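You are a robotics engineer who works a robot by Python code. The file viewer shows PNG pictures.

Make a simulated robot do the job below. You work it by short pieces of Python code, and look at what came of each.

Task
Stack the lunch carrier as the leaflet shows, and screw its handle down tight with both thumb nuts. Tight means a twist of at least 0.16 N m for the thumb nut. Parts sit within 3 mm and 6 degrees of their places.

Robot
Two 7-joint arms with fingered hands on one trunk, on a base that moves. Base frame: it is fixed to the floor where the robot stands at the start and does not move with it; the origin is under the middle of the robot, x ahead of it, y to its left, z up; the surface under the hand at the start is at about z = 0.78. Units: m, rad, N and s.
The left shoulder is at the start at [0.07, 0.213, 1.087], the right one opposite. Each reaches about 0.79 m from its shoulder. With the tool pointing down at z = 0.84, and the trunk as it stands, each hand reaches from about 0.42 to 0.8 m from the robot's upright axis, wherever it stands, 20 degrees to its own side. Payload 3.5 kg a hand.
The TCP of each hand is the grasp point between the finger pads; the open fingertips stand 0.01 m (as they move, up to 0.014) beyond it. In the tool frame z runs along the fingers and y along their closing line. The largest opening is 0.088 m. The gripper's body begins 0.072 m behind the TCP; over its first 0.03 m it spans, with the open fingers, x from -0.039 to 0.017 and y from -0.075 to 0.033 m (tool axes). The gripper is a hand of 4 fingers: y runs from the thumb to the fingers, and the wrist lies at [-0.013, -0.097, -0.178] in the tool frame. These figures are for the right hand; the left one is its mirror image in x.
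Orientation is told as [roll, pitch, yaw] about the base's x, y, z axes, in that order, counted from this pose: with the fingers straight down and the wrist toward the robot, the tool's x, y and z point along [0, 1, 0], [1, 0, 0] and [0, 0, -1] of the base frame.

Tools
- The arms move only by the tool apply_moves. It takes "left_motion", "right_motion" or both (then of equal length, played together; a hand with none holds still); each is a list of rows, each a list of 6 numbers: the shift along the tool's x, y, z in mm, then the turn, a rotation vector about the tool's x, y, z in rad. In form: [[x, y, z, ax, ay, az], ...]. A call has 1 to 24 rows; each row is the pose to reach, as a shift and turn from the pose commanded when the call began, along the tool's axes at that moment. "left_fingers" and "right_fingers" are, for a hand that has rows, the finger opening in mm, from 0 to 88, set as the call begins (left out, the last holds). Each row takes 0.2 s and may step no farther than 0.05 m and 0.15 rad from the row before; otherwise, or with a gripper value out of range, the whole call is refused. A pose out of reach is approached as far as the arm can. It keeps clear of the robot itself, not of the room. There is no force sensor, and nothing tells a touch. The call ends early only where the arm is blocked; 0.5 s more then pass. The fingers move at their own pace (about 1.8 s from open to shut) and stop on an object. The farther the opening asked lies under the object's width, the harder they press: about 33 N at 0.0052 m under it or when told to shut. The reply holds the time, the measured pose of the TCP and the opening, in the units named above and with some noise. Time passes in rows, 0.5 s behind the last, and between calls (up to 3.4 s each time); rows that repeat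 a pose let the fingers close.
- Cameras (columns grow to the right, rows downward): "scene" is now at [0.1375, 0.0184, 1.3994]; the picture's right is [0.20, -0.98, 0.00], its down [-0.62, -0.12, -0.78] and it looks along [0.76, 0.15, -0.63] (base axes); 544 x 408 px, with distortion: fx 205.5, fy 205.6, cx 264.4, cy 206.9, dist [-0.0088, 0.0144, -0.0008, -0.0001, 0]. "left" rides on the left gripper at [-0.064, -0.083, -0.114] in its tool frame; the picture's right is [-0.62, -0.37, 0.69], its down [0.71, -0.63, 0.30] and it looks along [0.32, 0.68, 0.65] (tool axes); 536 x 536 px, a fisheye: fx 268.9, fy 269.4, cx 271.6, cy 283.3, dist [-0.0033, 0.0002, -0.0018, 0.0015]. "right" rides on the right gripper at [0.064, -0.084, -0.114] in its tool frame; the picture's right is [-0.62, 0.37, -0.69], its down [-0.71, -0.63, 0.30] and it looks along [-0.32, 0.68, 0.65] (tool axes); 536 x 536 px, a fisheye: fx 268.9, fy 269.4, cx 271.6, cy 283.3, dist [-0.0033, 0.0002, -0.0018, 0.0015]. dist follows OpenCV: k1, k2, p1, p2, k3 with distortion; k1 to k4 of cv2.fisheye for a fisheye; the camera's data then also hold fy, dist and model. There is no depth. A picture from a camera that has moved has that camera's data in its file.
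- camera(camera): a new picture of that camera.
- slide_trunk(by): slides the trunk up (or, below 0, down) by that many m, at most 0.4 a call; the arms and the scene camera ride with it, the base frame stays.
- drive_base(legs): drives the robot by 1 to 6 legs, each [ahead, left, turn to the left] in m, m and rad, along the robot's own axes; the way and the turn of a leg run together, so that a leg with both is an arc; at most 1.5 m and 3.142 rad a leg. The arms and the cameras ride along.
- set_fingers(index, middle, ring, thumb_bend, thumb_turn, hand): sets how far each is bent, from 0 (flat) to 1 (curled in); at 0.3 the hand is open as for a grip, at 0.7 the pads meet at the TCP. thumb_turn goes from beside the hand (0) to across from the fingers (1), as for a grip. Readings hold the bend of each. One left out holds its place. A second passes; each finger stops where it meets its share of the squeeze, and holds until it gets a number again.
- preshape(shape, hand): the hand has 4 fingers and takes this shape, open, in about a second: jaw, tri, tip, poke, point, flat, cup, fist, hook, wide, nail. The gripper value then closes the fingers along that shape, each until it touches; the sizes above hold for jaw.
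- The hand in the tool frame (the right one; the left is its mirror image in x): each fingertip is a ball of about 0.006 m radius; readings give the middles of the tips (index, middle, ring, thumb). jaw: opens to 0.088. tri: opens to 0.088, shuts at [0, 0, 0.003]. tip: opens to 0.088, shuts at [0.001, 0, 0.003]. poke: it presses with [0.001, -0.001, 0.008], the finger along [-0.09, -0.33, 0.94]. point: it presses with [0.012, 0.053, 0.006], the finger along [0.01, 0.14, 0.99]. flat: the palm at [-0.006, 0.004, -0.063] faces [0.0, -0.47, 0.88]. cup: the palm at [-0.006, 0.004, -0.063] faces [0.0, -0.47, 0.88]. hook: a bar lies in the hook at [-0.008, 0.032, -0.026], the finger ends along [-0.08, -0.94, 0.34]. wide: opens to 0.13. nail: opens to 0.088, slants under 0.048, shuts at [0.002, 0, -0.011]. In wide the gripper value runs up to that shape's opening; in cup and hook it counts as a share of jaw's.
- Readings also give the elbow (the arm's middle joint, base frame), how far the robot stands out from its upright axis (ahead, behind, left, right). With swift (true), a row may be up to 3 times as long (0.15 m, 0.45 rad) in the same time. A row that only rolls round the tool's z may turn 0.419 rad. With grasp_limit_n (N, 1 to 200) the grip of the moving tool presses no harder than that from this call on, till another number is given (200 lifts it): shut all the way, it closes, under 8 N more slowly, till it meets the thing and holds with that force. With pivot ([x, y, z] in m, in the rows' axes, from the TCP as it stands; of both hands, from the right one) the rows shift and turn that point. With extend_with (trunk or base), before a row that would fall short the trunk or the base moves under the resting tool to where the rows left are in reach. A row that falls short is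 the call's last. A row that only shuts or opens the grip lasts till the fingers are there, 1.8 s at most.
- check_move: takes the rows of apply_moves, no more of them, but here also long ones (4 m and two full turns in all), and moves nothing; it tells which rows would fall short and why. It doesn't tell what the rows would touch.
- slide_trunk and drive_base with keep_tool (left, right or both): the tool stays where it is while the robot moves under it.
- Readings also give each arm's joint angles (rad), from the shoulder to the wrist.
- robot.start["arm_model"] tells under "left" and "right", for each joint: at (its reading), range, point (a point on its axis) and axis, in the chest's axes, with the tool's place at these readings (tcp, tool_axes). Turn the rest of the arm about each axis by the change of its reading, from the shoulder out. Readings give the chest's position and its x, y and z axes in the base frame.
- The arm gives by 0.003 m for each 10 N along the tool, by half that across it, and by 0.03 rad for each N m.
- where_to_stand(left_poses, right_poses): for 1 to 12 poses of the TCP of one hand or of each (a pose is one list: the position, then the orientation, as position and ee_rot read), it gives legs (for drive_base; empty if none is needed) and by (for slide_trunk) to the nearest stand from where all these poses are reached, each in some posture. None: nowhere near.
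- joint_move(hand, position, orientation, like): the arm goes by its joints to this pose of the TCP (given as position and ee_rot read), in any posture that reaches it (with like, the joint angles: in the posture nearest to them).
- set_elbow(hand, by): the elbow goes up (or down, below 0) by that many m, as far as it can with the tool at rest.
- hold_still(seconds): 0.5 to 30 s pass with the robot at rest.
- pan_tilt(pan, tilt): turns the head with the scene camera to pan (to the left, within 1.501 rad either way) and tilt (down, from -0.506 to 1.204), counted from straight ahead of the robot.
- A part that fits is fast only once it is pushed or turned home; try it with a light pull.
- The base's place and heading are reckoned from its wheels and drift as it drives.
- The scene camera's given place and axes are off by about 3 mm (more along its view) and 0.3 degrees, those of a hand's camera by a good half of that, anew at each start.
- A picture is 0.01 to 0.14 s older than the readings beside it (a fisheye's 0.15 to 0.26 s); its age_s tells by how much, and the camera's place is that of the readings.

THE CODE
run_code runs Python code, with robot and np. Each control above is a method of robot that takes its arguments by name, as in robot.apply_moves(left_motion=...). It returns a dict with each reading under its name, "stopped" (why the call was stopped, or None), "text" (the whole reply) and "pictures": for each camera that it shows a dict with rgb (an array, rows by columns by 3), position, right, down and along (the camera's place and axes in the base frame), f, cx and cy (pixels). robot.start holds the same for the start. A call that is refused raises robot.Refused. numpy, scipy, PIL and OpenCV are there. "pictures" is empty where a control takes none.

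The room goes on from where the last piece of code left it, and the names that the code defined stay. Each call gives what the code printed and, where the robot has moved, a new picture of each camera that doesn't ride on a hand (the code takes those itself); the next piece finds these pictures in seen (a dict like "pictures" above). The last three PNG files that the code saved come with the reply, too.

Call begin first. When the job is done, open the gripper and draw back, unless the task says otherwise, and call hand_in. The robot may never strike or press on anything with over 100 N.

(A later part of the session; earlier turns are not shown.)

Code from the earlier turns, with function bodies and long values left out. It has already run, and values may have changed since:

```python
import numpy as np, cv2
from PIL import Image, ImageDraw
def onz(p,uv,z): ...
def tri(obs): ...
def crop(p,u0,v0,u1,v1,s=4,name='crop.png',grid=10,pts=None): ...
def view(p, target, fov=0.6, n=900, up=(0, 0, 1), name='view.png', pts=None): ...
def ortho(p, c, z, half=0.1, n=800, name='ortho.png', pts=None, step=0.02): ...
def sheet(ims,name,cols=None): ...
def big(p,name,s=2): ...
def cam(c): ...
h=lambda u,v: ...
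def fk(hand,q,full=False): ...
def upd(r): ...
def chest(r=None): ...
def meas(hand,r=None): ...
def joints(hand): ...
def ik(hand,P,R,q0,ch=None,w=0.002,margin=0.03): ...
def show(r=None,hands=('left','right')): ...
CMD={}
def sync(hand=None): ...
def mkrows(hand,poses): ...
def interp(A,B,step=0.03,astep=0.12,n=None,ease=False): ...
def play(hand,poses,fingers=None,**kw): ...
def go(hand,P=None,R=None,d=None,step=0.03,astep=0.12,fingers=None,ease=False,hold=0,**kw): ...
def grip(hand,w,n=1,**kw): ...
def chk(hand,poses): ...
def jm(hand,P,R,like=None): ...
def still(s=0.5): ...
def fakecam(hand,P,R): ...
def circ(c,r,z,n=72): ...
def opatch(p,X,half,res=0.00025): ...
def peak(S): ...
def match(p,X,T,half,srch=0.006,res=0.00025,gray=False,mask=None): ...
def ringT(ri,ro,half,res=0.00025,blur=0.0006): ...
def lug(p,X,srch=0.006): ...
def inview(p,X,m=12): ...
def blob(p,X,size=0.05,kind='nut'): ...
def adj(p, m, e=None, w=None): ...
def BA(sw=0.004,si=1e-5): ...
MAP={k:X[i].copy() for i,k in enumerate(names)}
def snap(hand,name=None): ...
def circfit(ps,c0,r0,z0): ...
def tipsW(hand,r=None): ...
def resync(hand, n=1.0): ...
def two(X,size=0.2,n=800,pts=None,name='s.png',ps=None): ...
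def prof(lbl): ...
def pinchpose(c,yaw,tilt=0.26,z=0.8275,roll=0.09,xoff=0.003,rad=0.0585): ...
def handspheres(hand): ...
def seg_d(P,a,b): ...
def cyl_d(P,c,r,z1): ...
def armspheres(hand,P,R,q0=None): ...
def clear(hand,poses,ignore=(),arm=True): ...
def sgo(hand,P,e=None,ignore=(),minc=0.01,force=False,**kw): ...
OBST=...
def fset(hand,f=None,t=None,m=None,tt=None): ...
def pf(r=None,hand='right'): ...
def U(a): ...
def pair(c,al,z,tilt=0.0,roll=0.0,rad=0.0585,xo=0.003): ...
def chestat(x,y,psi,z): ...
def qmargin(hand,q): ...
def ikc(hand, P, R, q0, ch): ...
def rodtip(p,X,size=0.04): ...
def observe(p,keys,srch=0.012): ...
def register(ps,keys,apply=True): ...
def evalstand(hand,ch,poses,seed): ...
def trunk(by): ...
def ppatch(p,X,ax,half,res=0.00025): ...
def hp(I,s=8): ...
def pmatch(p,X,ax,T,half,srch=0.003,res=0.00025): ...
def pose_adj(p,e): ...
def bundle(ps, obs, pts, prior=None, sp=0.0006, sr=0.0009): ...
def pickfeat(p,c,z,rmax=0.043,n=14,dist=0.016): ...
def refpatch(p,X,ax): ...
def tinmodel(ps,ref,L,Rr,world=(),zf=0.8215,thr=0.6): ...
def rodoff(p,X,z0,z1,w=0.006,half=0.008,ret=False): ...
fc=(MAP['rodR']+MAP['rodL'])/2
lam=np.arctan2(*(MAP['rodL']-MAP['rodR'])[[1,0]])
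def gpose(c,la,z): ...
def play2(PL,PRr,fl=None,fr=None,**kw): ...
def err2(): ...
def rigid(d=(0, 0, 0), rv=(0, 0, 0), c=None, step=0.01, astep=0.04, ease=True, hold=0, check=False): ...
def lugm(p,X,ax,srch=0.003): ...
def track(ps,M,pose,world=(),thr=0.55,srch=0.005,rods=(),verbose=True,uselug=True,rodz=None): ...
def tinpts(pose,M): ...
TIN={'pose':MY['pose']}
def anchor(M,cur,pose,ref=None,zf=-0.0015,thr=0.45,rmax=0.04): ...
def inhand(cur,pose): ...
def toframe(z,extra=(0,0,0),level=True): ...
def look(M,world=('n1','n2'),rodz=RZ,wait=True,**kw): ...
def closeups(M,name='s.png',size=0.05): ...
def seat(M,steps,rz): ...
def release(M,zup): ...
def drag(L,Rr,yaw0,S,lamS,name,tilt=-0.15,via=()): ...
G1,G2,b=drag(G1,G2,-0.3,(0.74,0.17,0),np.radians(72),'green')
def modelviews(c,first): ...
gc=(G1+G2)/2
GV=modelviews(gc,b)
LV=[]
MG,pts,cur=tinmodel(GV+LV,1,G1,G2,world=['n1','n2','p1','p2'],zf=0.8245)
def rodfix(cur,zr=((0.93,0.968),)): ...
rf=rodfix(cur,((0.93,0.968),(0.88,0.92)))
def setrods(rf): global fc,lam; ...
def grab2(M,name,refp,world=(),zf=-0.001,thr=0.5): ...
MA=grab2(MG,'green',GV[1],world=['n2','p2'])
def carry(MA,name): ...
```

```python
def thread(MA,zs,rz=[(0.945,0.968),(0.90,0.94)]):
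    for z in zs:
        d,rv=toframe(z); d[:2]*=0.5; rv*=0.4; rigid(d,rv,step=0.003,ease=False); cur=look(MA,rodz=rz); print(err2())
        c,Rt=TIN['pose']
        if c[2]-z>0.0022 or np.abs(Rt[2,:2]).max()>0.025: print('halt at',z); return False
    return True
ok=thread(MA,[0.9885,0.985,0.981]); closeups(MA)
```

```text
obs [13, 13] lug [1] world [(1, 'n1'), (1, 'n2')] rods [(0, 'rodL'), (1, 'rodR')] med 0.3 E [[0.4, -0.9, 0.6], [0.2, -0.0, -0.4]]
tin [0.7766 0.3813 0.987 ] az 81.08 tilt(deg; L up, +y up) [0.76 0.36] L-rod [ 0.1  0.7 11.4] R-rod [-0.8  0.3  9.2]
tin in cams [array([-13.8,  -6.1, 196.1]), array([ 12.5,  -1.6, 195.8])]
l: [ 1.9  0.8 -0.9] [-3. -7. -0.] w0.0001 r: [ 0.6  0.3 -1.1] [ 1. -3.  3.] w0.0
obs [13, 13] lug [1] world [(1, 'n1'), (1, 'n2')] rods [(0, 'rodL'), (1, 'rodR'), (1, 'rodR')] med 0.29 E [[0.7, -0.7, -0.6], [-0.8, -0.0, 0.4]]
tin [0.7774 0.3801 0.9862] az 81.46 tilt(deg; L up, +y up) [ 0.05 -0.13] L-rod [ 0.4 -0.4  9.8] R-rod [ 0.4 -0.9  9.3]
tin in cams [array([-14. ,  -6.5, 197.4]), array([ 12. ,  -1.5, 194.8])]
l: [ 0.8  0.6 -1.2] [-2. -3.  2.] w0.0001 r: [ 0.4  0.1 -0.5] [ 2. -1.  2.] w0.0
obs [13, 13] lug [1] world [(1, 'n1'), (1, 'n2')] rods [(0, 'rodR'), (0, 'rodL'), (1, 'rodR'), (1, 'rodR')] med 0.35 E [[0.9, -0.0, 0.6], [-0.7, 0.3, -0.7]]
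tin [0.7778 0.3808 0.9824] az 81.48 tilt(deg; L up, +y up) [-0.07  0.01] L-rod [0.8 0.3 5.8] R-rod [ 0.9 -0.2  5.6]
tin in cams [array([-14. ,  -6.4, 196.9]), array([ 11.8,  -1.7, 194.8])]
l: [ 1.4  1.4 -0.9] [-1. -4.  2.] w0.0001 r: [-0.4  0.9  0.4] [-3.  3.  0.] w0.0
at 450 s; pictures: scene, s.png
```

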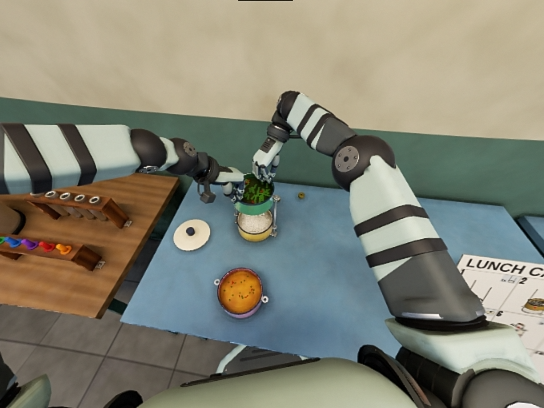

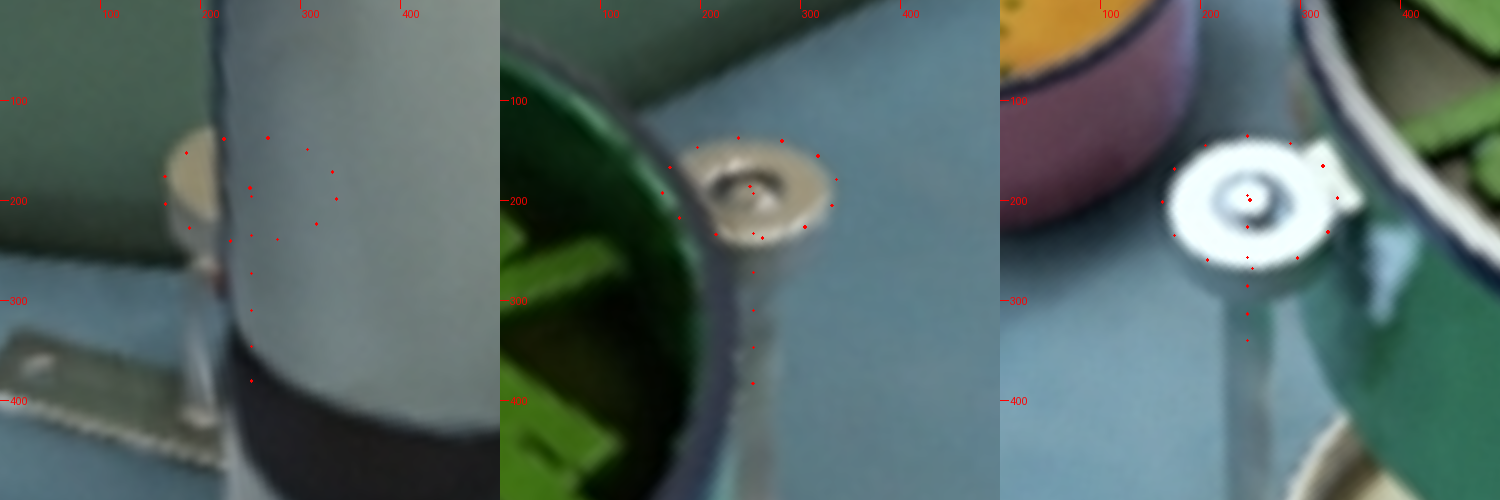

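```python
def slide(MA,stages):
    for z,rz in stages:
        d,rv=toframe(z); d[:2]*=0.5; rv*=0.4; rigid(d,rv,step=0.007); cur=look(MA,rodz=rz,wait=False); print(err2())
        if abs(TIN['pose'][0][2]-z)>0.003 or np.abs(TIN['pose'][1][2,:2]).max()>0.04: print('halt'); return False
    return True
ok=slide(MA,[(0.966,[(0.90,0.94)]),(0.93,[(0.945,0.968),(0.86,0.90)]),(0.893,[(0.91,0.94),(0.945,0.968)])])
if ok: seat(MA,[0.005,0.003,0.003,0.002,0.002,0.002],[(0.91,0.94),(0.945,0.968)])
two(TIN['pose'][0]-[0,0,0.02],size=0.26,pts=np.r_[tinpts(TIN['pose'],MG),[MAP['rodL'],MAP['rodR']]],ps=TIN['cur']);
```

```text
obs [13, 13] lug [1] world [(1, 'n1')] rods [(0, 'rodL'), (1, 'rodR')] med 0.28 E [[-0.0, 0.0, -0.4], [-0.2, -0.6, 0.3]]
tin [0.7761 0.3806 0.9665] az 81.21 tilt(deg; L up, +y up) [-0.19 -1.49] L-rod [ -0.6   0.1 -10.3] R-rod [ -1.1  -0.4 -10.1]
tin in cams [array([-14.6,  -7.1, 195.6]), array([ 11.5,  -0.8, 196.1])]
l: [ 1.1  0.4 -1.7] [-1. -7.  0.] w0.0001 r: [-0.3  0.6  2.3] [-3.  0.  3.] w0.0
obs [13, 13] lug [1] world [(1, 'n1')] rods [(0, 'rodR'), (0, 'rodL'), (0, 'rodL'), (1, 'rodR'), (1, 'rodR')] med 0.33 E [[-0.8, -0.3, -0.6], [0.1, -0.7, 0.3]]
tin [0.777  0.3801 0.9282] az 81.10 tilt(deg; L up, +y up) [-0.59 -0.32] L-rod [  0.5  -0.5 -49. ] R-rod [ -0.4  -0.9 -47.9]
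tin in cams [array([-14.2,  -7.2, 196. ]), array([ 11.5,  -1.2, 195.5])]
l: [ 2.2  0.1 -2.1] [-7. -7.  5.] w0.0001 r: [ 0.7 -1.   0.5] [ 2. -4.  1.] w0.0
obs [13, 12] lug [] world [(1, 'n1')] rods [(0, 'rodR'), (0, 'rodR'), (0, 'rodL'), (1, 'rodR'), (1, 'rodR')] med 0.4 E [[2.0, -0.3, -1.0], [1.4, 0.3, 0.4]]
tin [0.7768 0.38   0.8931] az 80.56 tilt(deg; L up, +y up) [-0.97  0.97] L-rod [  0.9  -0.7 -84.6] R-rod [ -1.3  -0.9 -82.5]
tin in cams [array([-13.6,  -7.4, 194.9]), array([ 12.3,  -0.8, 195.2])]
l: [ 1.4  0.8 -1.6] [-6. -2.  1.] w0.0001 r: [-1.7 -2.8  0.1] [-4. -2.  1.] w0.0
z 0.8880 sank 5.1 of 5.0 tilt [-0.93  0.46] xy [ 0.8 -0.3] l: [ 1.6  1.1 -2. ] [-3. -3.  3.] w0.0001 r: [ 0.  -0.4  0.5] [2. 2. 1.] w0.0
z 0.8842 sank 3.8 of 3.0 tilt [-0.57  1.11] xy [-0.1  0.8] l: [ 1.1  0.9 -2.5] [-1. -3.  1.] w0.0001 r: [ 0.1 -0.9  0.2] [2. 2. 1.] w0.0
z 0.8804 sank 3.8 of 3.0 tilt [-0.62  0.26] xy [-0.1  1.2] l: [ 0.6  0.8 -1.4] [-1. -3.  1.] w0.0001 r: [-0.1 -0.7 -0.8] [2. 2. 1.] w0.0
z 0.8796 sank 0.8 of 2.0 tilt [-0.83  0.61] xy [-0.3  0.6] l: [ 0.1  0.5 -2.1] [-1. -3.  1.] w0.0001 r: [-0.8 -1.5 -0.7] [ 1.  1. -1.] w0.0
z 0.8791 sank 0.4 of 2.0 tilt [-0.35  0.04] xy [-0.5  0.9] l: [ 0.9  1.1 -2. ] [-2. -4.  3.] w0.0001 r: [-0.8 -1.4  0.9] [3. 1. 2.] w0.0
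at 461 s; pictures: scene, s.png
```

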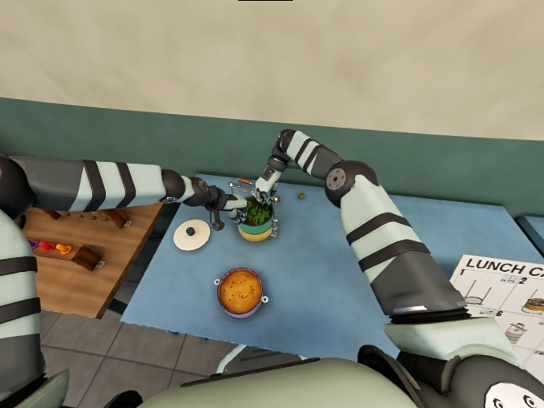

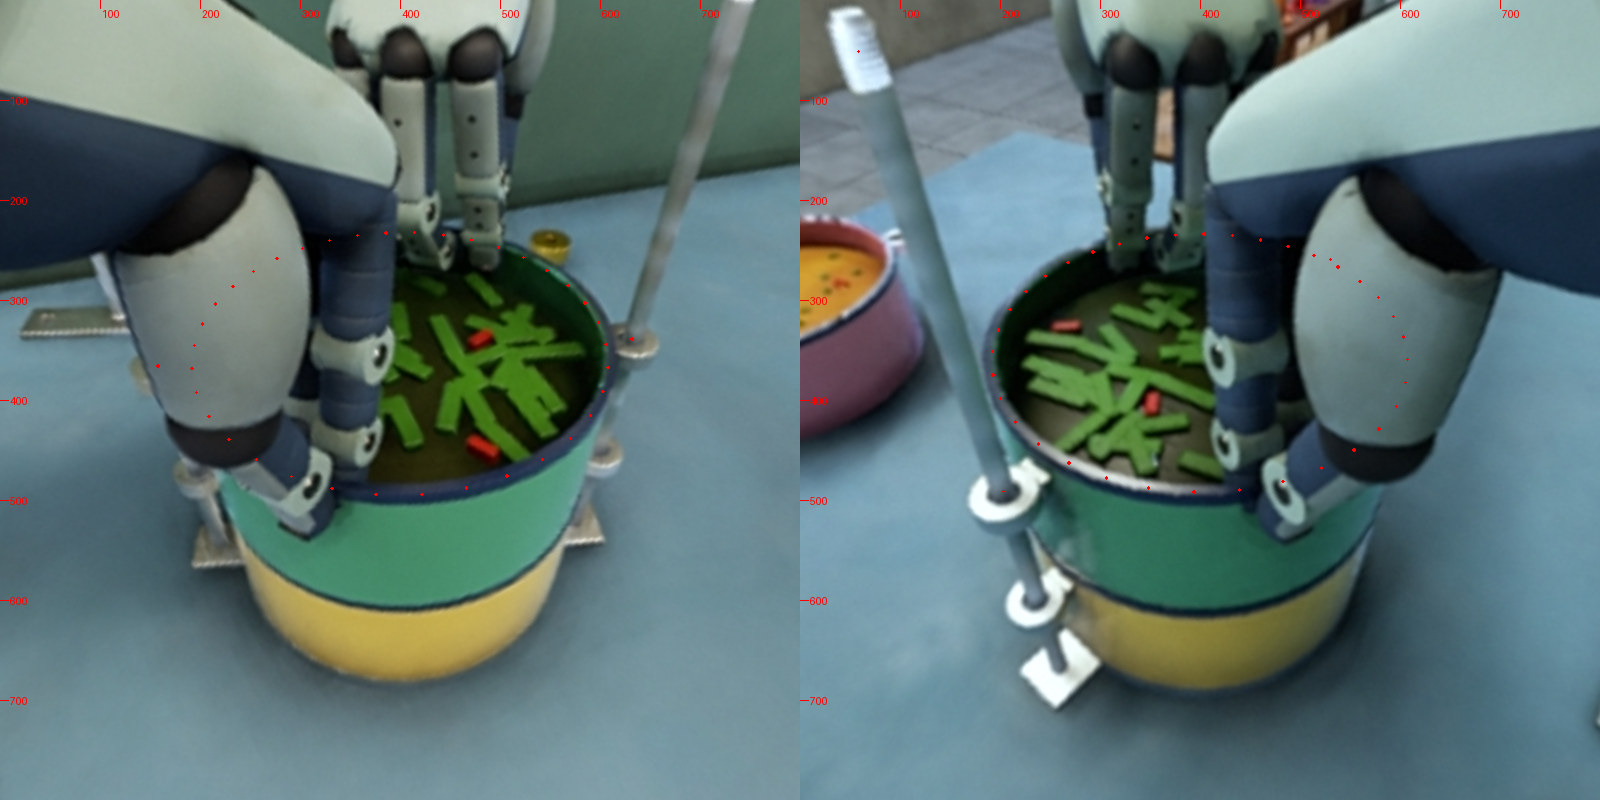

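```python
seat(MA,[0.0015],[(0.91,0.94),(0.945,0.968)])
keep=TIN['pose']; rigid((0,0,0.001),ease=False); TIN['pose']=keep
release(MG,1.03); show()
OBST.pop('green'); OBST['stack']=('cyl',fc,0.063,0.888)
pc=(MAP['p1']+MAP['p2'])/2; lamp=np.arctan2(*(MAP['p1']-MAP['p2'])[[1,0]]); print(pc,np.degrees(lamp))
for hand in ('left','right'):
    ps=[gpose(c,l_,z)[hand] for c,l_,z in [(fc,lam,1.04),(pc,lamp,1.04),(pc,lamp,0.93),(pc,lamp,0.83)]]
    print(hand,evalstand(hand,chest(),ps,joints(hand)),clear(hand,ps[-1:],ignore=['pink'],arm=False)); chk(hand,ps)
```

```text
z 0.8789 sank 0.2 of 1.5 tilt [-0.5  -0.04] xy [-0.4  0.7] l: [ 0.9  1.3 -0.8] [-2. -6.  3.] w0.0001 r: [-1. -1.  3.] [ 4. -0.  0.] w0.0
l: [ 0.5  1.1 -0.7] [-3. -4.  2.] w0.0233 r: [ 0.4 -0.4  0.4] [5. 1. 0.] w0.0244
obs [4, 6] lug [1] world [(0, 'n2'), (1, 'n1')] rods [(0, 'rodR'), (0, 'rodR'), (1, 'rodR'), (1, 'rodR')] med 0.31 E [[1.4, 1.1, -0.3], [-0.1, 0.5, 0.2]]
tin [0.7772 0.381  0.8792] az 81.36 tilt(deg; L up, +y up) [-0.41  0.15] L-rod [  0.3   0.5 -97.8] R-rod [  0.1   0.  -97.1]
left p [0.7291 0.4108 1.0277] rpy [-0.082  0.023 -0.629] w 0.0226 q [ 2.395  0.335  0.806  1.724  0.321 -0.456 -0.873] elb [0.4169 0.5912 1.3213]
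right p [0.8226 0.3423 1.0268] rpy [ 0.11  -0.03   2.512] w 0.0238 q [ 1.95   0.014  0.588  0.532  0.351 -1.789 -2.143] elb [0.6693 0.1614 1.2134]
t 469.6 base [0.2626, 0.2179, 0.374] chest [0.2687, 0.2192, 1.1254]
[0.5401 0.3604 0.8265] 84.2505267958831
left m=0.00 e=0.172 leaf=0.507 elb=1.14 {'table': 0.036, 'stack': 0.173, 'lid': 0.189, 'rodR': 0.236}
left hand would fall short: row 2, 3, 4 (row 2: joint 4 at its end (1 is at the shoulder); short by 0.049 m and 0.017 rad; the last pose is in reach with the trunk moved by 0.05 m; with extend_with the robot looks for a place from which the rows are in reach)
right m=0.26 e=0.000 leaf=0.194 elb=1.22 {'rodR': 0.033, 'table': 0.035, 'other': 0.055, 'stack': 0.063}
every row is in reach
at 470 s; pictures: scene, s.png
```

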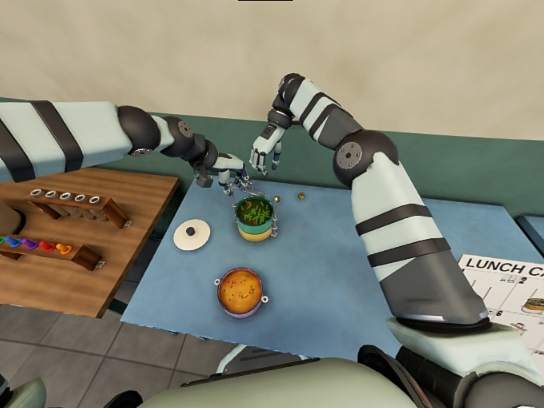

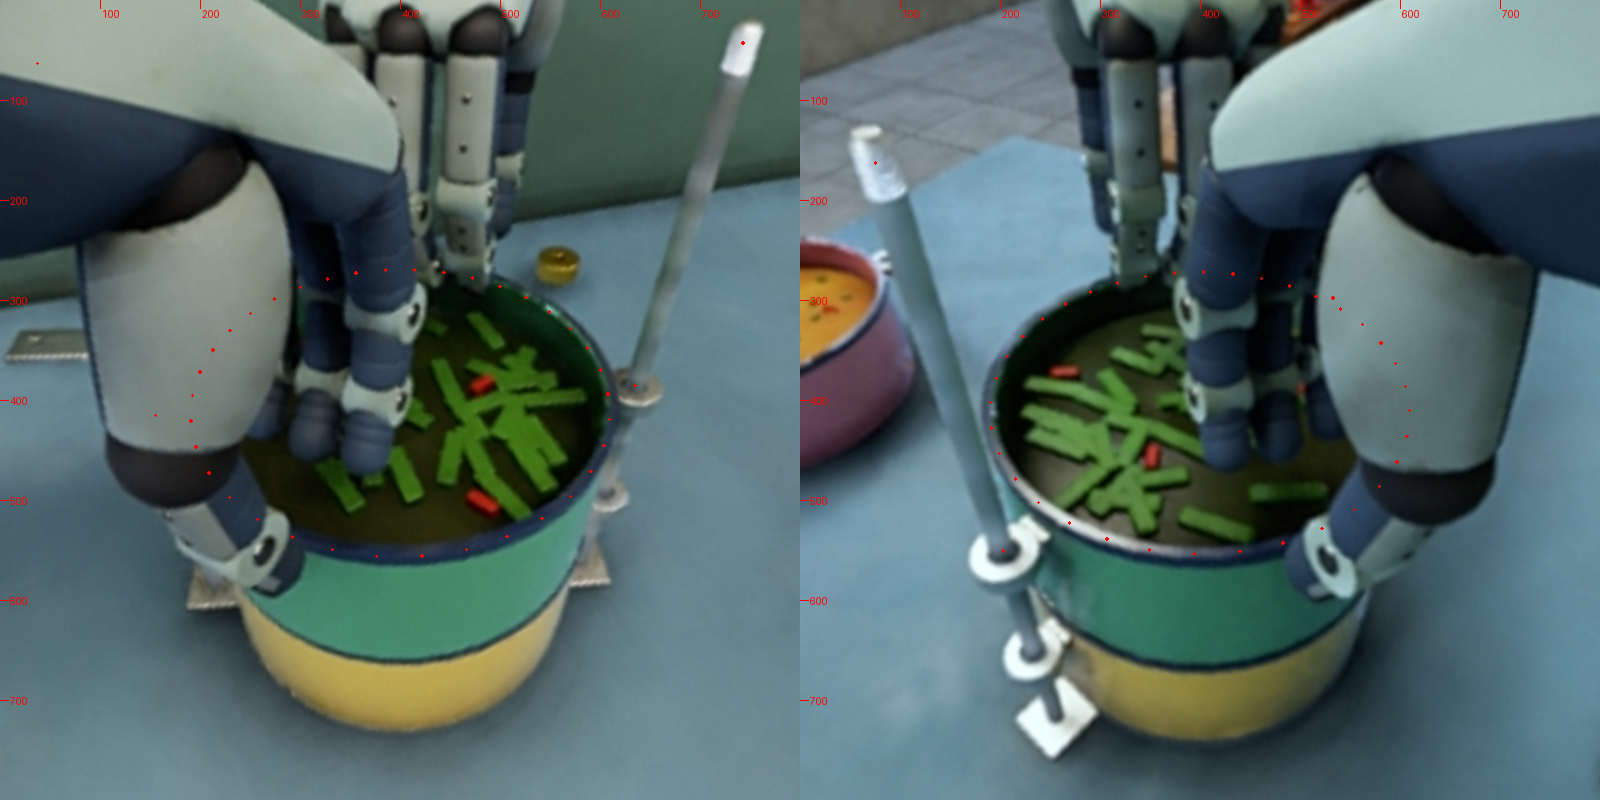

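```python
sgo('left',(0.64,0.62,1.08),(0,0,-0.3))
sgo('right',(0.78,0.24,1.04),(0,0,1.9))
PV=[]
for P,e in [((0.68,0.26,1.02),(0,0,1.1)),((0.62,0.34,0.97),(0.05,0.1,0.45)),((0.60,0.375,0.92),(0.09,0.15,0.3))]:
    sgo('right',P,e,minc=0.02); still(); PV.append(snap('right')); show(hands=['right']); print(clear('right',[meas('right')]))
b=PV[-1]; P1,s1=lug(b,MAP['p1']); P2,s2=lug(b,MAP['p2']); print(P1,P2,s1,s2,MAP['p1'],MAP['p2'])
sheet([Image.fromarray(p['rgb']) for p in PV],'s.png')
```

```text
right p [0.6805 0.2597 1.0195] rpy [0.004 0.    1.102] w 0.0238 q [ 2.363  0.897  1.222  2.353  0.948 -0.086 -0.733] elb [ 0.6269 -0.0987  1.2642]
t 480.0 base [0.2626, 0.2179, 0.374] chest [0.2668, 0.2179, 1.1256]
{'rodR': 0.071, 'stack': 0.138, 'leaf': 0.164, 'rodL': 0.187}
right p [0.6176 0.3382 0.9695] rpy [0.046 0.098 0.452] w 0.0238 q [2.349 0.201 1.255 2.327 1.154 0.052 0.478] elb [0.6212 0.095  1.329 ]
t 483.7 base [0.2626, 0.2179, 0.374] chest [0.2662, 0.2192, 1.1239]
{'rodR': 0.096, 'stack': 0.104, 'pink': 0.124, 'rodL': 0.156}
right p [0.5987 0.3741 0.9207] rpy [0.088 0.151 0.305] w 0.0238 q [ 2.236 -0.009  1.208  2.206  1.15   0.099  0.712] elb [0.6186 0.1609 1.2999]
t 485.8 base [0.2626, 0.2179, 0.374] chest [0.2661, 0.2195, 1.1239]
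{'pink': 0.07, 'stack': 0.083, 'rodR': 0.121, 'table': 0.123}
[0.548  0.4323 0.8258] [0.5335 0.2895 0.8271] 0.94308835 0.76994616 [0.5474 0.4322 0.8258] [0.5329 0.2886 0.8271]
at 486 s; pictures: scene, s.png
```

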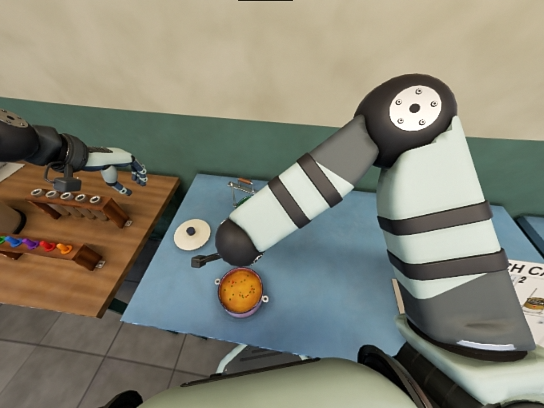

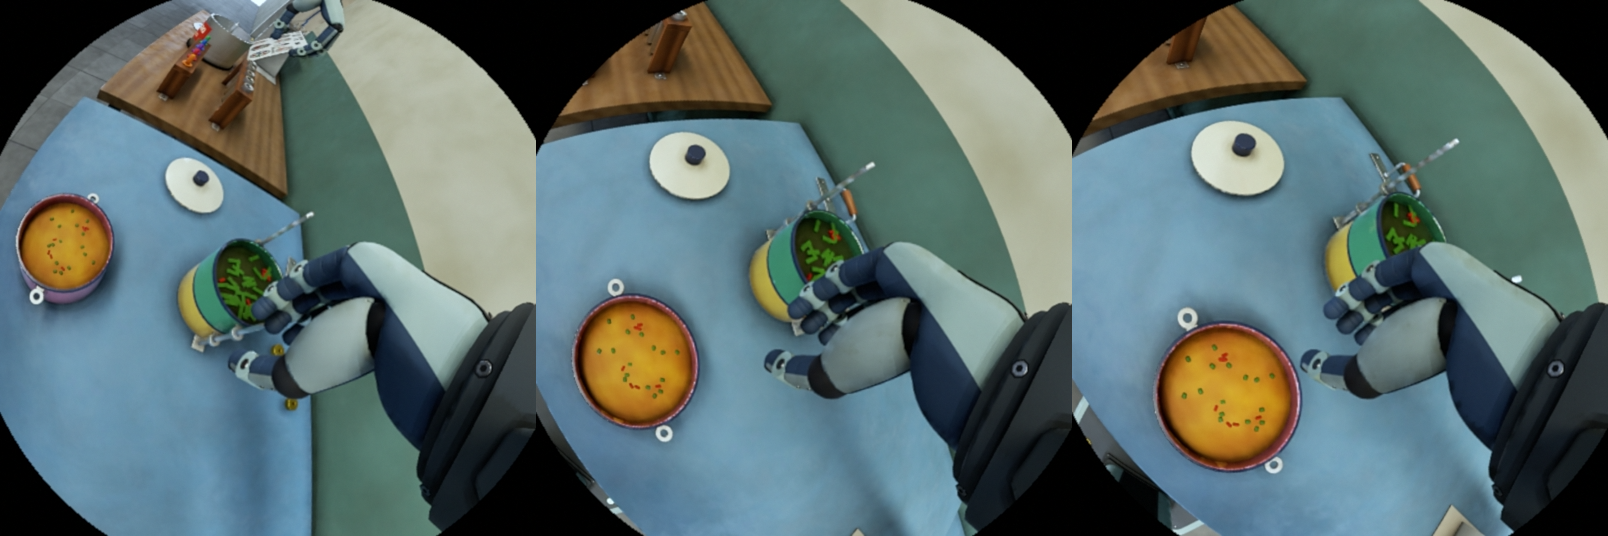

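```python
P1[2]=P2[2]=0.8263; OBST['pink']=('cyl',(P1+P2)/2,0.063,0.835)
P1,P2,b=drag(P1,P2,0.3,(0.72,0.17,0),np.radians(74),'pink',via=[((0.62,0.22,0),0.6)])
```

```text
{'table': 0.064, 'stack': 0.064, 'rodR': 0.126, 'lid': 0.148} [ 0.0651 -0.4131 -0.2   ]
490.2 0.0289 [ 0.0201  0.0204  0.0203 -0.0206  0.003   0.003  -0.0003  0.0023] [0.57, 0.57, 0.58, 0.57, 1.0] [0.595, 0.3795, 0.8322] [0.087, 0.153, 0.298]
{'table': 0.035, 'stack': 0.065, 'rodR': 0.126, 'lid': 0.14}
every row is in reach
{'table': 0.036, 'stack': 0.047, 'rodR': 0.064, 'leaf': 0.117}
492.8 0.0 [ 0.0048  0.0072  0.0043 -0.0037  0.0025  0.0019 -0.0003  0.0015] [0.7, 0.7, 0.71, 0.71, 1.0] [0.5952, 0.379, 0.832] [0.086, 0.151, 0.298]
501.7 0.0002 [ 0.0058  0.0065  0.0021 -0.0037  0.003   0.0013 -0.0006  0.0015] [0.7, 0.7, 0.72, 0.71, 1.0] [0.7762, 0.1814, 0.8334] [0.089, 0.154, 0.118]
504.8 0.0281 [ 0.0188  0.0202  0.0202 -0.0216  0.0033  0.0022 -0.0002  0.0025] [0.58, 0.58, 0.57, 0.58, 1.0] [0.7783, 0.1799, 0.8319] [0.09, 0.153, 0.12]
note: err [-0.0028 -0.0038 -0.0018] 0.003
[0.7425 0.2443 0.8263] [0.6898 0.1106 0.8263] 0.94083774 0.68891674 0.1437408097473674 [0.7162 0.1774 0.8263] 68.50600423450663
at 507 s; pictures: scene, view.png
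```

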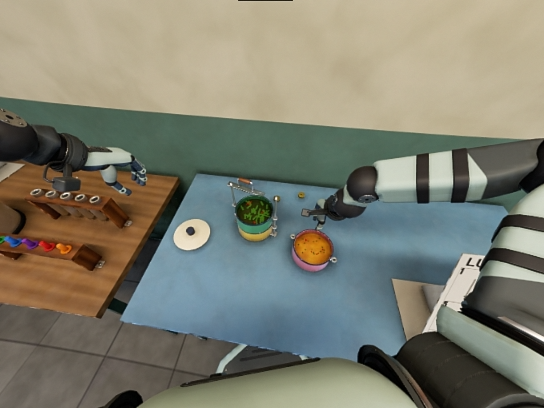

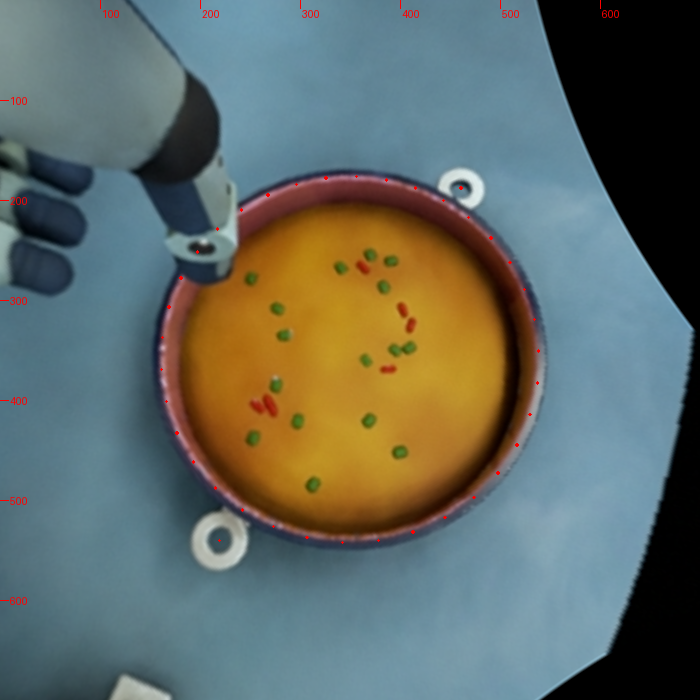

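```python
pc=(P1+P2)/2; MAP['p1']=P1.copy(); MAP['p2']=P2.copy(); PV=modelviews(pc,b)
LV=[]
for P,e in [((0.66,0.52,1.02),(0,0,0.0)),((0.64,0.42,1.0),(0,0,0.1)),((0.65,0.33,1.0),(0,0,0.0)),((0.67,0.24,0.97),(0,0,-0.3))]:
    sgo('left',P,e,minc=0.02); still(); LV.append(snap('left'))
MP,pts,cur=tinmodel(PV+LV,1,P1,P2,world=['n1','n2'],zf=0.823)
rf=rodfix(cur,((0.945,0.968),(0.90,0.94)))
for k in ['n1','n2']: print(k,(pts[k]-MAP[k])*1000)
```

```text
note: err [ 0.0017  0.0008 -0.0037] 0.002
BA n 124 med 0.2 outliers []
BA n 126 med 0.19 outliers []
per picture [17, 18, 16, 15, 10, 16, 18, 16]
E [[-0.6 -1.7  0.8 -0.6  0.3  0.3]
 [ 0.3 -0.3  0.4 -0.2 -0.3 -0.3]
 [ 0.4 -0.   0.8  0.1 -0.3 -0.1]
 [ 0.5  0.2 -0.1 -0.  -0.3 -0.2]
 [ 0.6  0.1  0.1  0.  -0.4  0.3]
 [-0.2  0.3 -0.7  0.5  0.3 -0.1]
 [-0.6  0.9 -1.1  0.9  0.6  0.3]
 [-0.2 -0.1 -0.4 -0.1  0.3 -0. ]]
lugs [0.7419 0.2427 0.8267] [0.6892 0.109  0.8271] 0.1437012404236595 az 68.48305716879273 z [0.8236 0.8238 0.8234 0.8234 0.8236 0.8236 0.8238 0.8234 0.8235 0.8233 0.8234 0.8235 0.8241 0.8236]
rodR shift [-1.68 -0.64] res [ 0.01 -0.04  0.08  0.03  0.04 -0.11 -0.17 -0.07  0.23 -0.09 -0.14  0.19] [[-0.8, 0.6], [-0.8, 0.6], [-0.8, 0.6], [-0.8, 0.6], [-0.9, 0.4], [-0.9, 0.4], [-1.0, 0.2], [0.6, 0.8], [0.6, 0.8], [0.2, 1.0], [0.2, 1.0], [-0.2, 1.0]]
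rodL shift [ 0.7  -1.22] res [-0.08  0.09 -0.11 -0.05  0.1   0.17] [[-1.0, 0.2], [0.0, 1.0], [0.0, 1.0], [-0.4, 0.9], [-0.4, 0.9], [-0.8, 0.7]]
0.1436055664670242 80.44197038452668
n1 [-2.1018 -1.4117  1.2966]
n2 [-1.3493 -0.1218  0.2336]
at 525 s; pictures: scene
```

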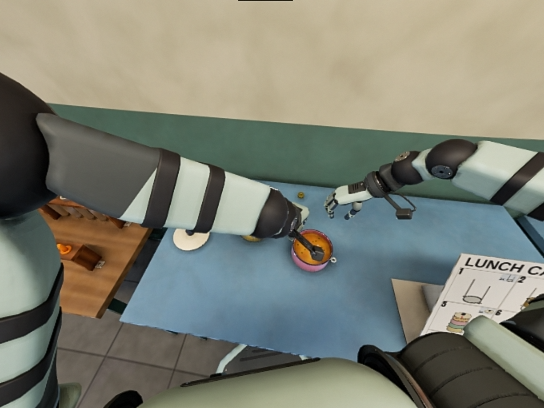

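```python
setrods(rf)
for k in ['n1','n2']: MAP[k]=(MAP[k]+pts[k])/2
MA=grab2(MP,'pink',PV[1],world=['n2'],zf=-0.0033,thr=0.55)
```

```text
l: [ 1.5 -1.2  0.6] [-4. -2.  1.] w0.0278 r: [-0.2 -1.  -1.7] [-3.  0. -5.] w0.0281
{'pink': 0.013, 'other': 0.026, 'table': 0.067, 'leaf': 0.109} {'pink': 0.015, 'other': 0.026, 'table': 0.069, 'rodR': 0.072}
obs [8, 7] lug [1] world [(1, 'n2')] rods [] med 0.22 E [[0.1, -0.7, -0.5], [-0.0, 1.0, 1.0]]
tin [0.7156 0.1769 0.8265] az 68.67 tilt(deg; L up, +y up) [0.04 0.3 ] L-rod [ -46.7 -206.9 -150.4] R-rod [ -75.1 -199.  -150. ]
l: [0.5 0.2 0.4] [ -8. -10.   2.] w0.0282 r: [-1.  -1.6  1.6] [-3.  2. -5.] w0.0281
l: [ 0.7  0.1 -0.1] [-4. -1. -4.] w0.0 r: [-1.1 -1.6  0.9] [-0.  5.  5.] w0.0002
539.8 0.0 [ 0.0024  0.002   0.0041 -0.0072  0.0027  0.0003  0.0007  0.0022] [0.71, 0.72, 0.7, 0.68, 1.0] [0.6753, 0.2178, 0.8314] [-0.062, -0.004, -0.851]
539.8 0.0002 [ 0.0028  0.0024  0.0058 -0.0063  0.0021  0.0019  0.0012  0.0034] [0.71, 0.71, 0.7, 0.69, 1.0] [0.751, 0.1284, 0.8324] [0.094, -0.003, 2.3]
obs [5, 7] lug [1] world [(1, 'n2')] rods [] med 0.27 E [[0.2, 0.3, -0.1], [-0.4, 0.1, 0.4]]
tin [0.7148 0.1781 0.8261] az 68.25 tilt(deg; L up, +y up) [0.26 0.15] L-rod [ -47.  -205.9 -150.5] R-rod [ -76.4 -197.6 -150.7]
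{'left': 9, 'right': 8}
l: [ 1.7  1.4 -1.4] [-2.  1. -2.] w0.0 r: [-0.2 -0.1  0. ] [-0.  5.  5.] w0.0002
pred [0.7148 0.1781 0.8381]
obs [9, 9] lug [1] world [(1, 'n2')] rods [] med 0.17 E [[0.4, 0.2, -0.3], [-0.5, 0.0, 0.6]]
tin [0.7153 0.1795 0.8363] az 68.20 tilt(deg; L up, +y up) [ 0.07 -0.45] L-rod [ -46.4 -204.5 -140.5] R-rod [ -75.9 -196.2 -140.2]
tin in cams [array([-15. ,  -5.2, 195.2]), array([ 12.9,  -1. , 197.8])]
at 542 s; pictures: scene, s.png
```

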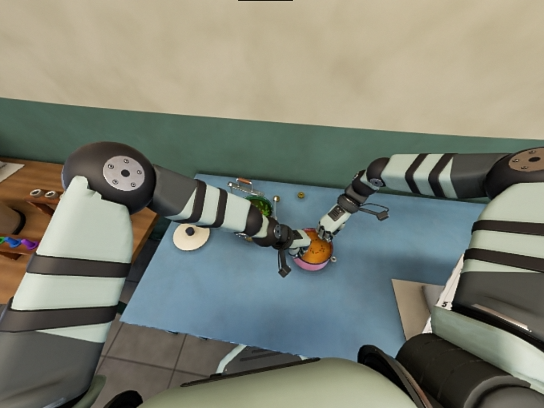

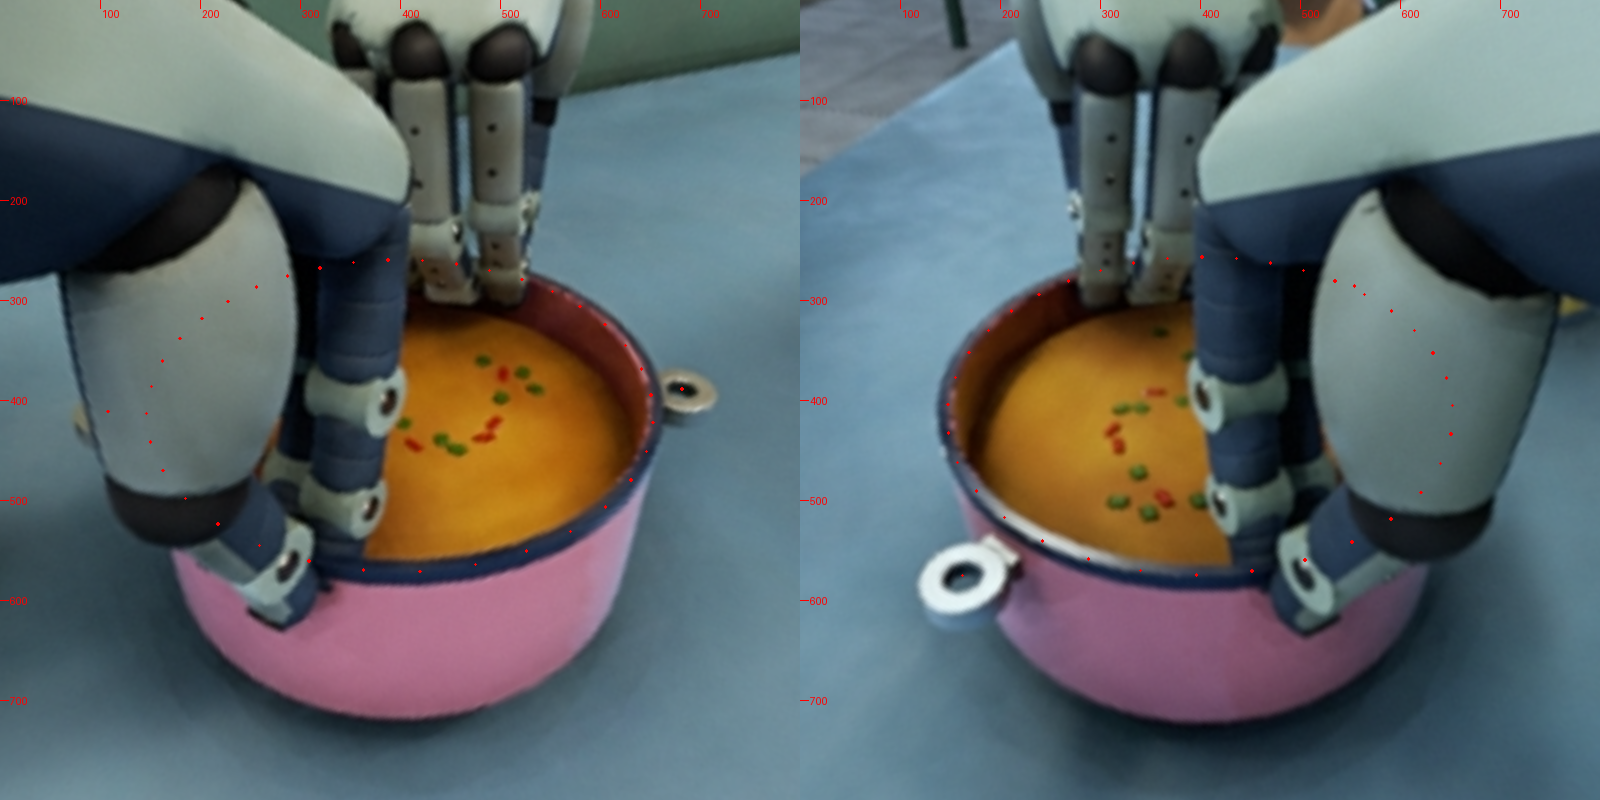

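```python
carry(MA,'pink')
```

```text
every row is in reach {'other': 0.042, 'rodR': 0.072, 'stack': 0.084, 'rodL': 0.167} {'other': 0.042, 'rodR': 0.128, 'leaf': 0.137, 'stack': 0.141}
obs [9, 9] lug [1] world [] rods [] med 0.33 E [[-0.0, 0.0, -1.1], [0.0, -0.0, 1.1]]
tin [0.7147 0.1783 1.0477] az 67.91 tilt(deg; L up, +y up) [-0.13 -1.46] L-rod [ -46.7 -205.8   70.6] R-rod [ -76.8 -197.2   71.4]
tin in cams [array([-15.3,  -5.9, 194.8]), array([ 12.3,  -1.2, 199.2])]
every row is in reach {'other': 0.042, 'rodR': 0.074, 'rodL': 0.075, 'stack': 0.153} {'other': 0.021, 'wall': 0.054, 'rodR': 0.069, 'rodL': 0.108}
obs [9, 9] lug [1] world [(1, 'n1'), (1, 'n2')] rods [(0, 'rodR'), (0, 'rodR'), (0, 'rodL'), (1, 'rodR'), (1, 'rodR')] med 0.25 E [[-0.4, -1.3, -0.1], [-0.9, 0.1, -0.0]]
tin [0.7765 0.3808 1.0461] az 81.29 tilt(deg; L up, +y up) [ 0.76 -0.33] L-rod [-1.   1.1 70.1] R-rod [ 1.1  0.9 68.6]
tin in cams [array([-15.9,  -5.2, 195.6]), array([ 12.4,  -1.3, 197.5])]
l: [ 0.6  2.  -0.7] [-6. -0.  0.] w0.0 r: [-0.2  2.2  2.3] [ 1. -3.  2.] w0.0002
obs [9, 9] lug [1] world [(1, 'n1'), (1, 'n2')] rods [(1, 'rodR'), (1, 'rodR')] med 0.29 E [[-0.9, -0.2, -0.8], [-0.8, -0.7, 0.5]]
tin [0.7762 0.3802 0.9927] az 80.15 tilt(deg; L up, +y up) [ 1.65 -0.08] L-rod [ 0.1  0.2 17.8] R-rod [-0.6  0.5 14.1]
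tin in cams [array([-15.8,  -4.8, 195.4]), array([ 13.1,  -1.3, 197.5])]
l: [ 1.2  2.3 -0.8] [-0. -3. -2.] w0.0 r: [-0.6  0.9  1.6] [ 1. -5.  2.] w0.0002
obs [9, 9] lug [1] world [(1, 'n1'), (1, 'n2')] rods [(0, 'rodL'), (1, 'rodR'), (1, 'rodR')] med 0.47 E [[0.2, -2.0, -0.7], [-1.7, -0.9, 0.4]]
tin [0.7752 0.3786 0.9904] az 79.97 tilt(deg; L up, +y up) [0.1  0.36] L-rod [-0.7 -1.4 13.6] R-rod [-1.8 -1.1 13.7]
tin in cams [array([-15.1,  -5.4, 193.9]), array([ 13.3,  -1. , 198. ])]
l: [ 0.1  1.  -0.9] [-2. -1.  2.] w0.0 r: [-1.5 -2.4  2.2] [ 1. -0.  4.] w0.0002
at 556 s; pictures: scene, s.png
```

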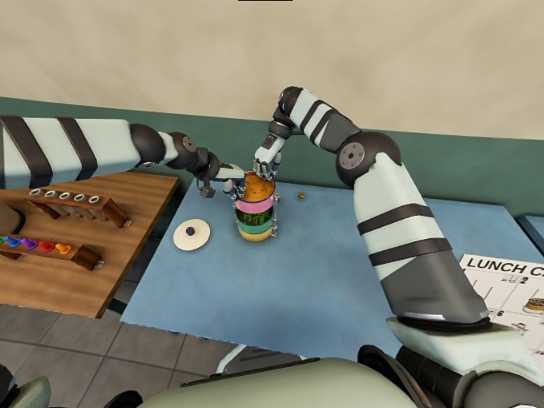

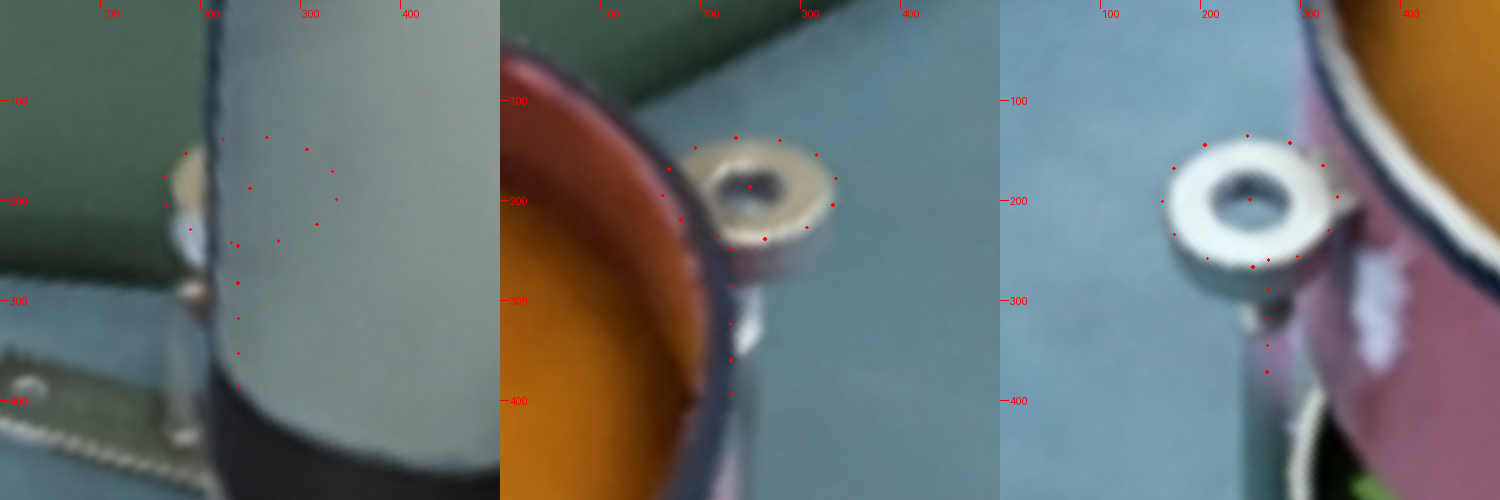

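```python
def offs(M):
    c,Rt=TIN['pose']; return max(np.linalg.norm((c+Rt@M['pts']['L']-MAP['rodL'])[:2]),np.linalg.norm((c+Rt@M['pts']['R']-MAP['rodR'])[:2]))
for i in range(4):
    d,rv=toframe(0.990); rigid(d*0.65,rv*0.6); cur=look(MA,rodz=[(0.955,0.968),(0.93,0.95),(0.90,0.93)]); print(err2())
    if offs(MA)<0.0009: break
if offs(MA)<0.0009: ok=thread(MA,[0.987,0.984,0.981],rz=[(0.955,0.968),(0.93,0.95),(0.90,0.93)])
closeups(MA)
```

```text
obs [9, 9] lug [1] world [(1, 'n1'), (1, 'n2')] rods [(0, 'rodL'), (1, 'rodR'), (1, 'rodR'), (1, 'rodR'), (1, 'rodL')] med 0.42 E [[-0.6, -1.7, -0.8], [0.6, -1.3, 0.4]]
tin [0.7773 0.3789 0.99  ] az 80.37 tilt(deg; L up, +y up) [0.   0.25] L-rod [ 1.  -1.  13.1] R-rod [ 0.8 -0.9 13.5]
tin in cams [array([-15.6,  -5. , 194.6]), array([ 12.9,  -1.3, 198.1])]
l: [ 0.4  0.4 -0.9] [ 1.  4. -3.] w0.0 r: [-1.4 -2.8  1.5] [ 3.  3. -3.] w0.0002
obs [9, 9] lug [1] world [(1, 'n1'), (1, 'n2')] rods [(0, 'rodR'), (0, 'rodL'), (0, 'rodL'), (1, 'rodR'), (1, 'rodR'), (1, 'rodR')] med 0.39 E [[-0.6, -0.1, -0.5], [-1.0, -0.2, 0.3]]
tin [0.776  0.3808 0.9901] az 80.26 tilt(deg; L up, +y up) [-0.21 -0.22] L-rod [-0.2  0.9 12.9] R-rod [-0.6  1.1 13.9]
tin in cams [array([-15.8,  -5.1, 195.4]), array([ 12.8,  -1.2, 198.2])]
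l: [-0.   1.3 -2.1] [ 2. -1.  0.] w0.0 r: [-1.8 -0.5  2.7] [ 5. -2. -3.] w0.0002
obs [9, 9] lug [1] world [(1, 'n1'), (1, 'n2')] rods [(0, 'rodL'), (0, 'rodL'), (0, 'rodL'), (1, 'rodR'), (1, 'rodR'), (1, 'rodR')] med 0.39 E [[0.7, -0.6, -0.8], [-0.8, -1.2, 0.5]]
tin [0.7769 0.3784 0.9899] az 80.04 tilt(deg; L up, +y up) [-0.61  0.77] L-rod [ 0.9 -1.6 12.3] R-rod [-0.1 -1.3 14.2]
tin in cams [array([-15.1,  -5. , 194.9]), array([ 12.9,  -1.5, 197.3])]
l: [ 0.   0.6 -0.7] [-0. -3. -2.] w0.0 r: [-1.5 -2.6  1.9] [ 5. -3. -5.] w0.0002
obs [9, 9] lug [1] world [(1, 'n1'), (1, 'n2')] rods [(0, 'rodL'), (1, 'rodR'), (1, 'rodR'), (1, 'rodR')] med 0.54 E [[-1.0, -0.8, -0.9], [-1.0, -1.2, 0.3]]
tin [0.7759 0.3803 0.9903] az 80.19 tilt(deg; L up, +y up) [-0.61  0.12] L-rod [-0.2  0.3 12.6] R-rod [-0.8  0.6 14.6]
tin in cams [array([-15. ,  -5.4, 194.3]), array([ 13.1,  -1.1, 198.1])]
l: [-0.1  0.4 -0.9] [-4. -2.  4.] w0.0 r: [-1.3 -1.4  1. ] [-1.  1. -0.] w0.0002
at 561 s; pictures: scene, s.png
```

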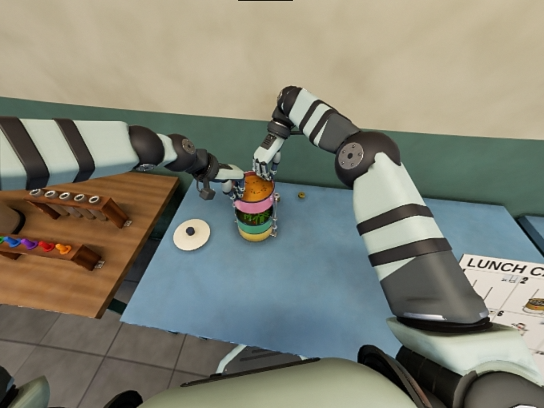

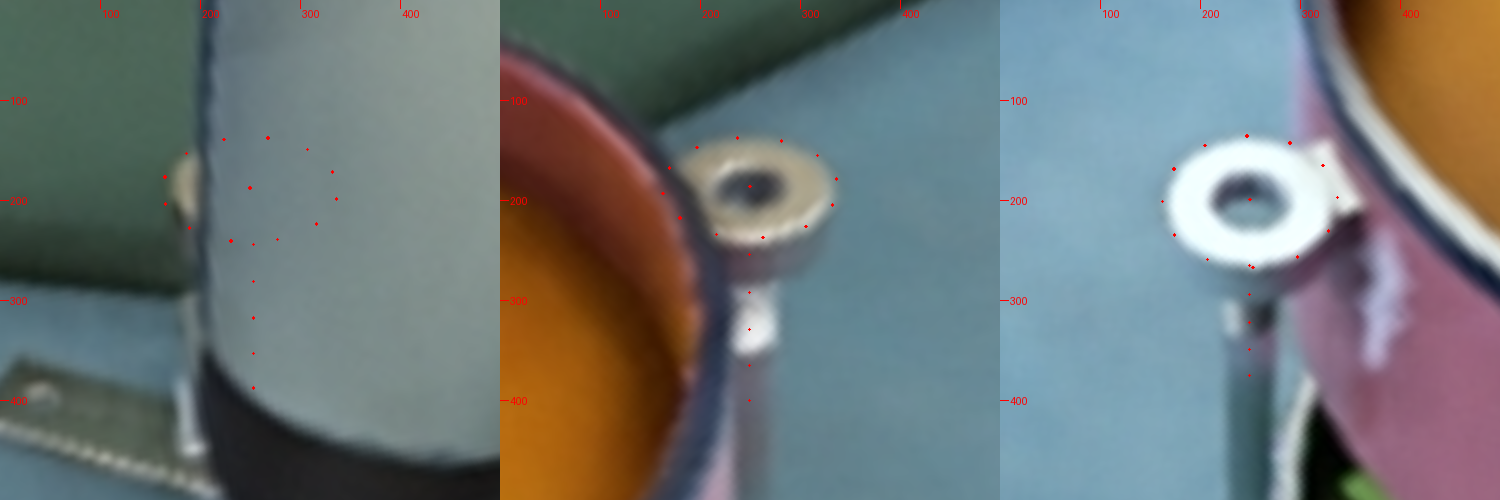

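```python
RZ3=[(0.955,0.968),(0.93,0.95),(0.90,0.93)]
for dz in (0.003,0.003,0.003):
    z0=TIN['pose'][0][2]; rigid((0.0001,0,-dz),step=0.003,ease=False); cur=look(MA,rodz=RZ3); print(err2())
    if z0-TIN['pose'][0][2]<0.001 or np.abs(TIN['pose'][1][2,:2]).max()>0.03: print('halt'); break
closeups(MA)
```

```text
obs [9, 9] lug [1] world [(1, 'n1'), (1, 'n2')] rods [(0, 'rodL'), (1, 'rodR'), (1, 'rodR'), (1, 'rodR'), (1, 'rodL')] med 0.44 E [[0.4, -2.2, -0.9], [2.1, -2.8, 0.5]]
tin [0.7779 0.3782 0.9869] az 80.28 tilt(deg; L up, +y up) [-0.55  0.15] L-rod [ 1.6 -1.7  9.3] R-rod [ 1.3 -1.5 11.1]
tin in cams [array([-15.1,  -5.4, 194.3]), array([ 13. ,  -1.3, 197.6])]
l: [ 0.3  0.3 -2.4] [-4. -2.  4.] w0.0 r: [-1.1 -2.7  1.2] [-1.  1. -0.] w0.0002
obs [9, 9] lug [1] world [(1, 'n1'), (1, 'n2')] rods [(0, 'rodL'), (1, 'rodR'), (1, 'rodR'), (1, 'rodR')] med 0.43 E [[-0.6, -1.3, -1.7], [-0.3, -1.6, 0.7]]
tin [0.7769 0.3794 0.9834] az 80.26 tilt(deg; L up, +y up) [-0.28  0.82] L-rod [ 0.6 -0.6  6.1] R-rod [ 0.2 -0.4  7.2]
tin in cams [array([-14.8,  -5.1, 194.5]), array([ 13.5,  -1.3, 197.7])]
l: [-0.4 -0.8 -1.2] [-6. -0.  3.] w0.0 r: [-0.9 -1.5 -0.3] [-2.  1.  1.] w0.0002
obs [9, 9] lug [1] world [(1, 'n1'), (1, 'n2')] rods [(1, 'rodR'), (1, 'rodR'), (1, 'rodR')] med 0.3 E [[-0.6, -0.4, -1.2], [-0.5, -0.2, 0.7]]
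tin [0.7759 0.3807 0.9802] az 80.29 tilt(deg; L up, +y up) [-0.87  0.39] L-rod [-0.3  0.8  2.2] R-rod [-0.7  1.   4.8]
tin in cams [array([-15.1,  -5.2, 195.3]), array([ 13. ,  -1.7, 198.2])]
l: [-0.1  0.2 -1.2] [-6. -0.  3.] w0.0 r: [-0.9 -0.1  1.7] [-1.  1.  1.] w0.0002
at 565 s; pictures: scene, s.png
```

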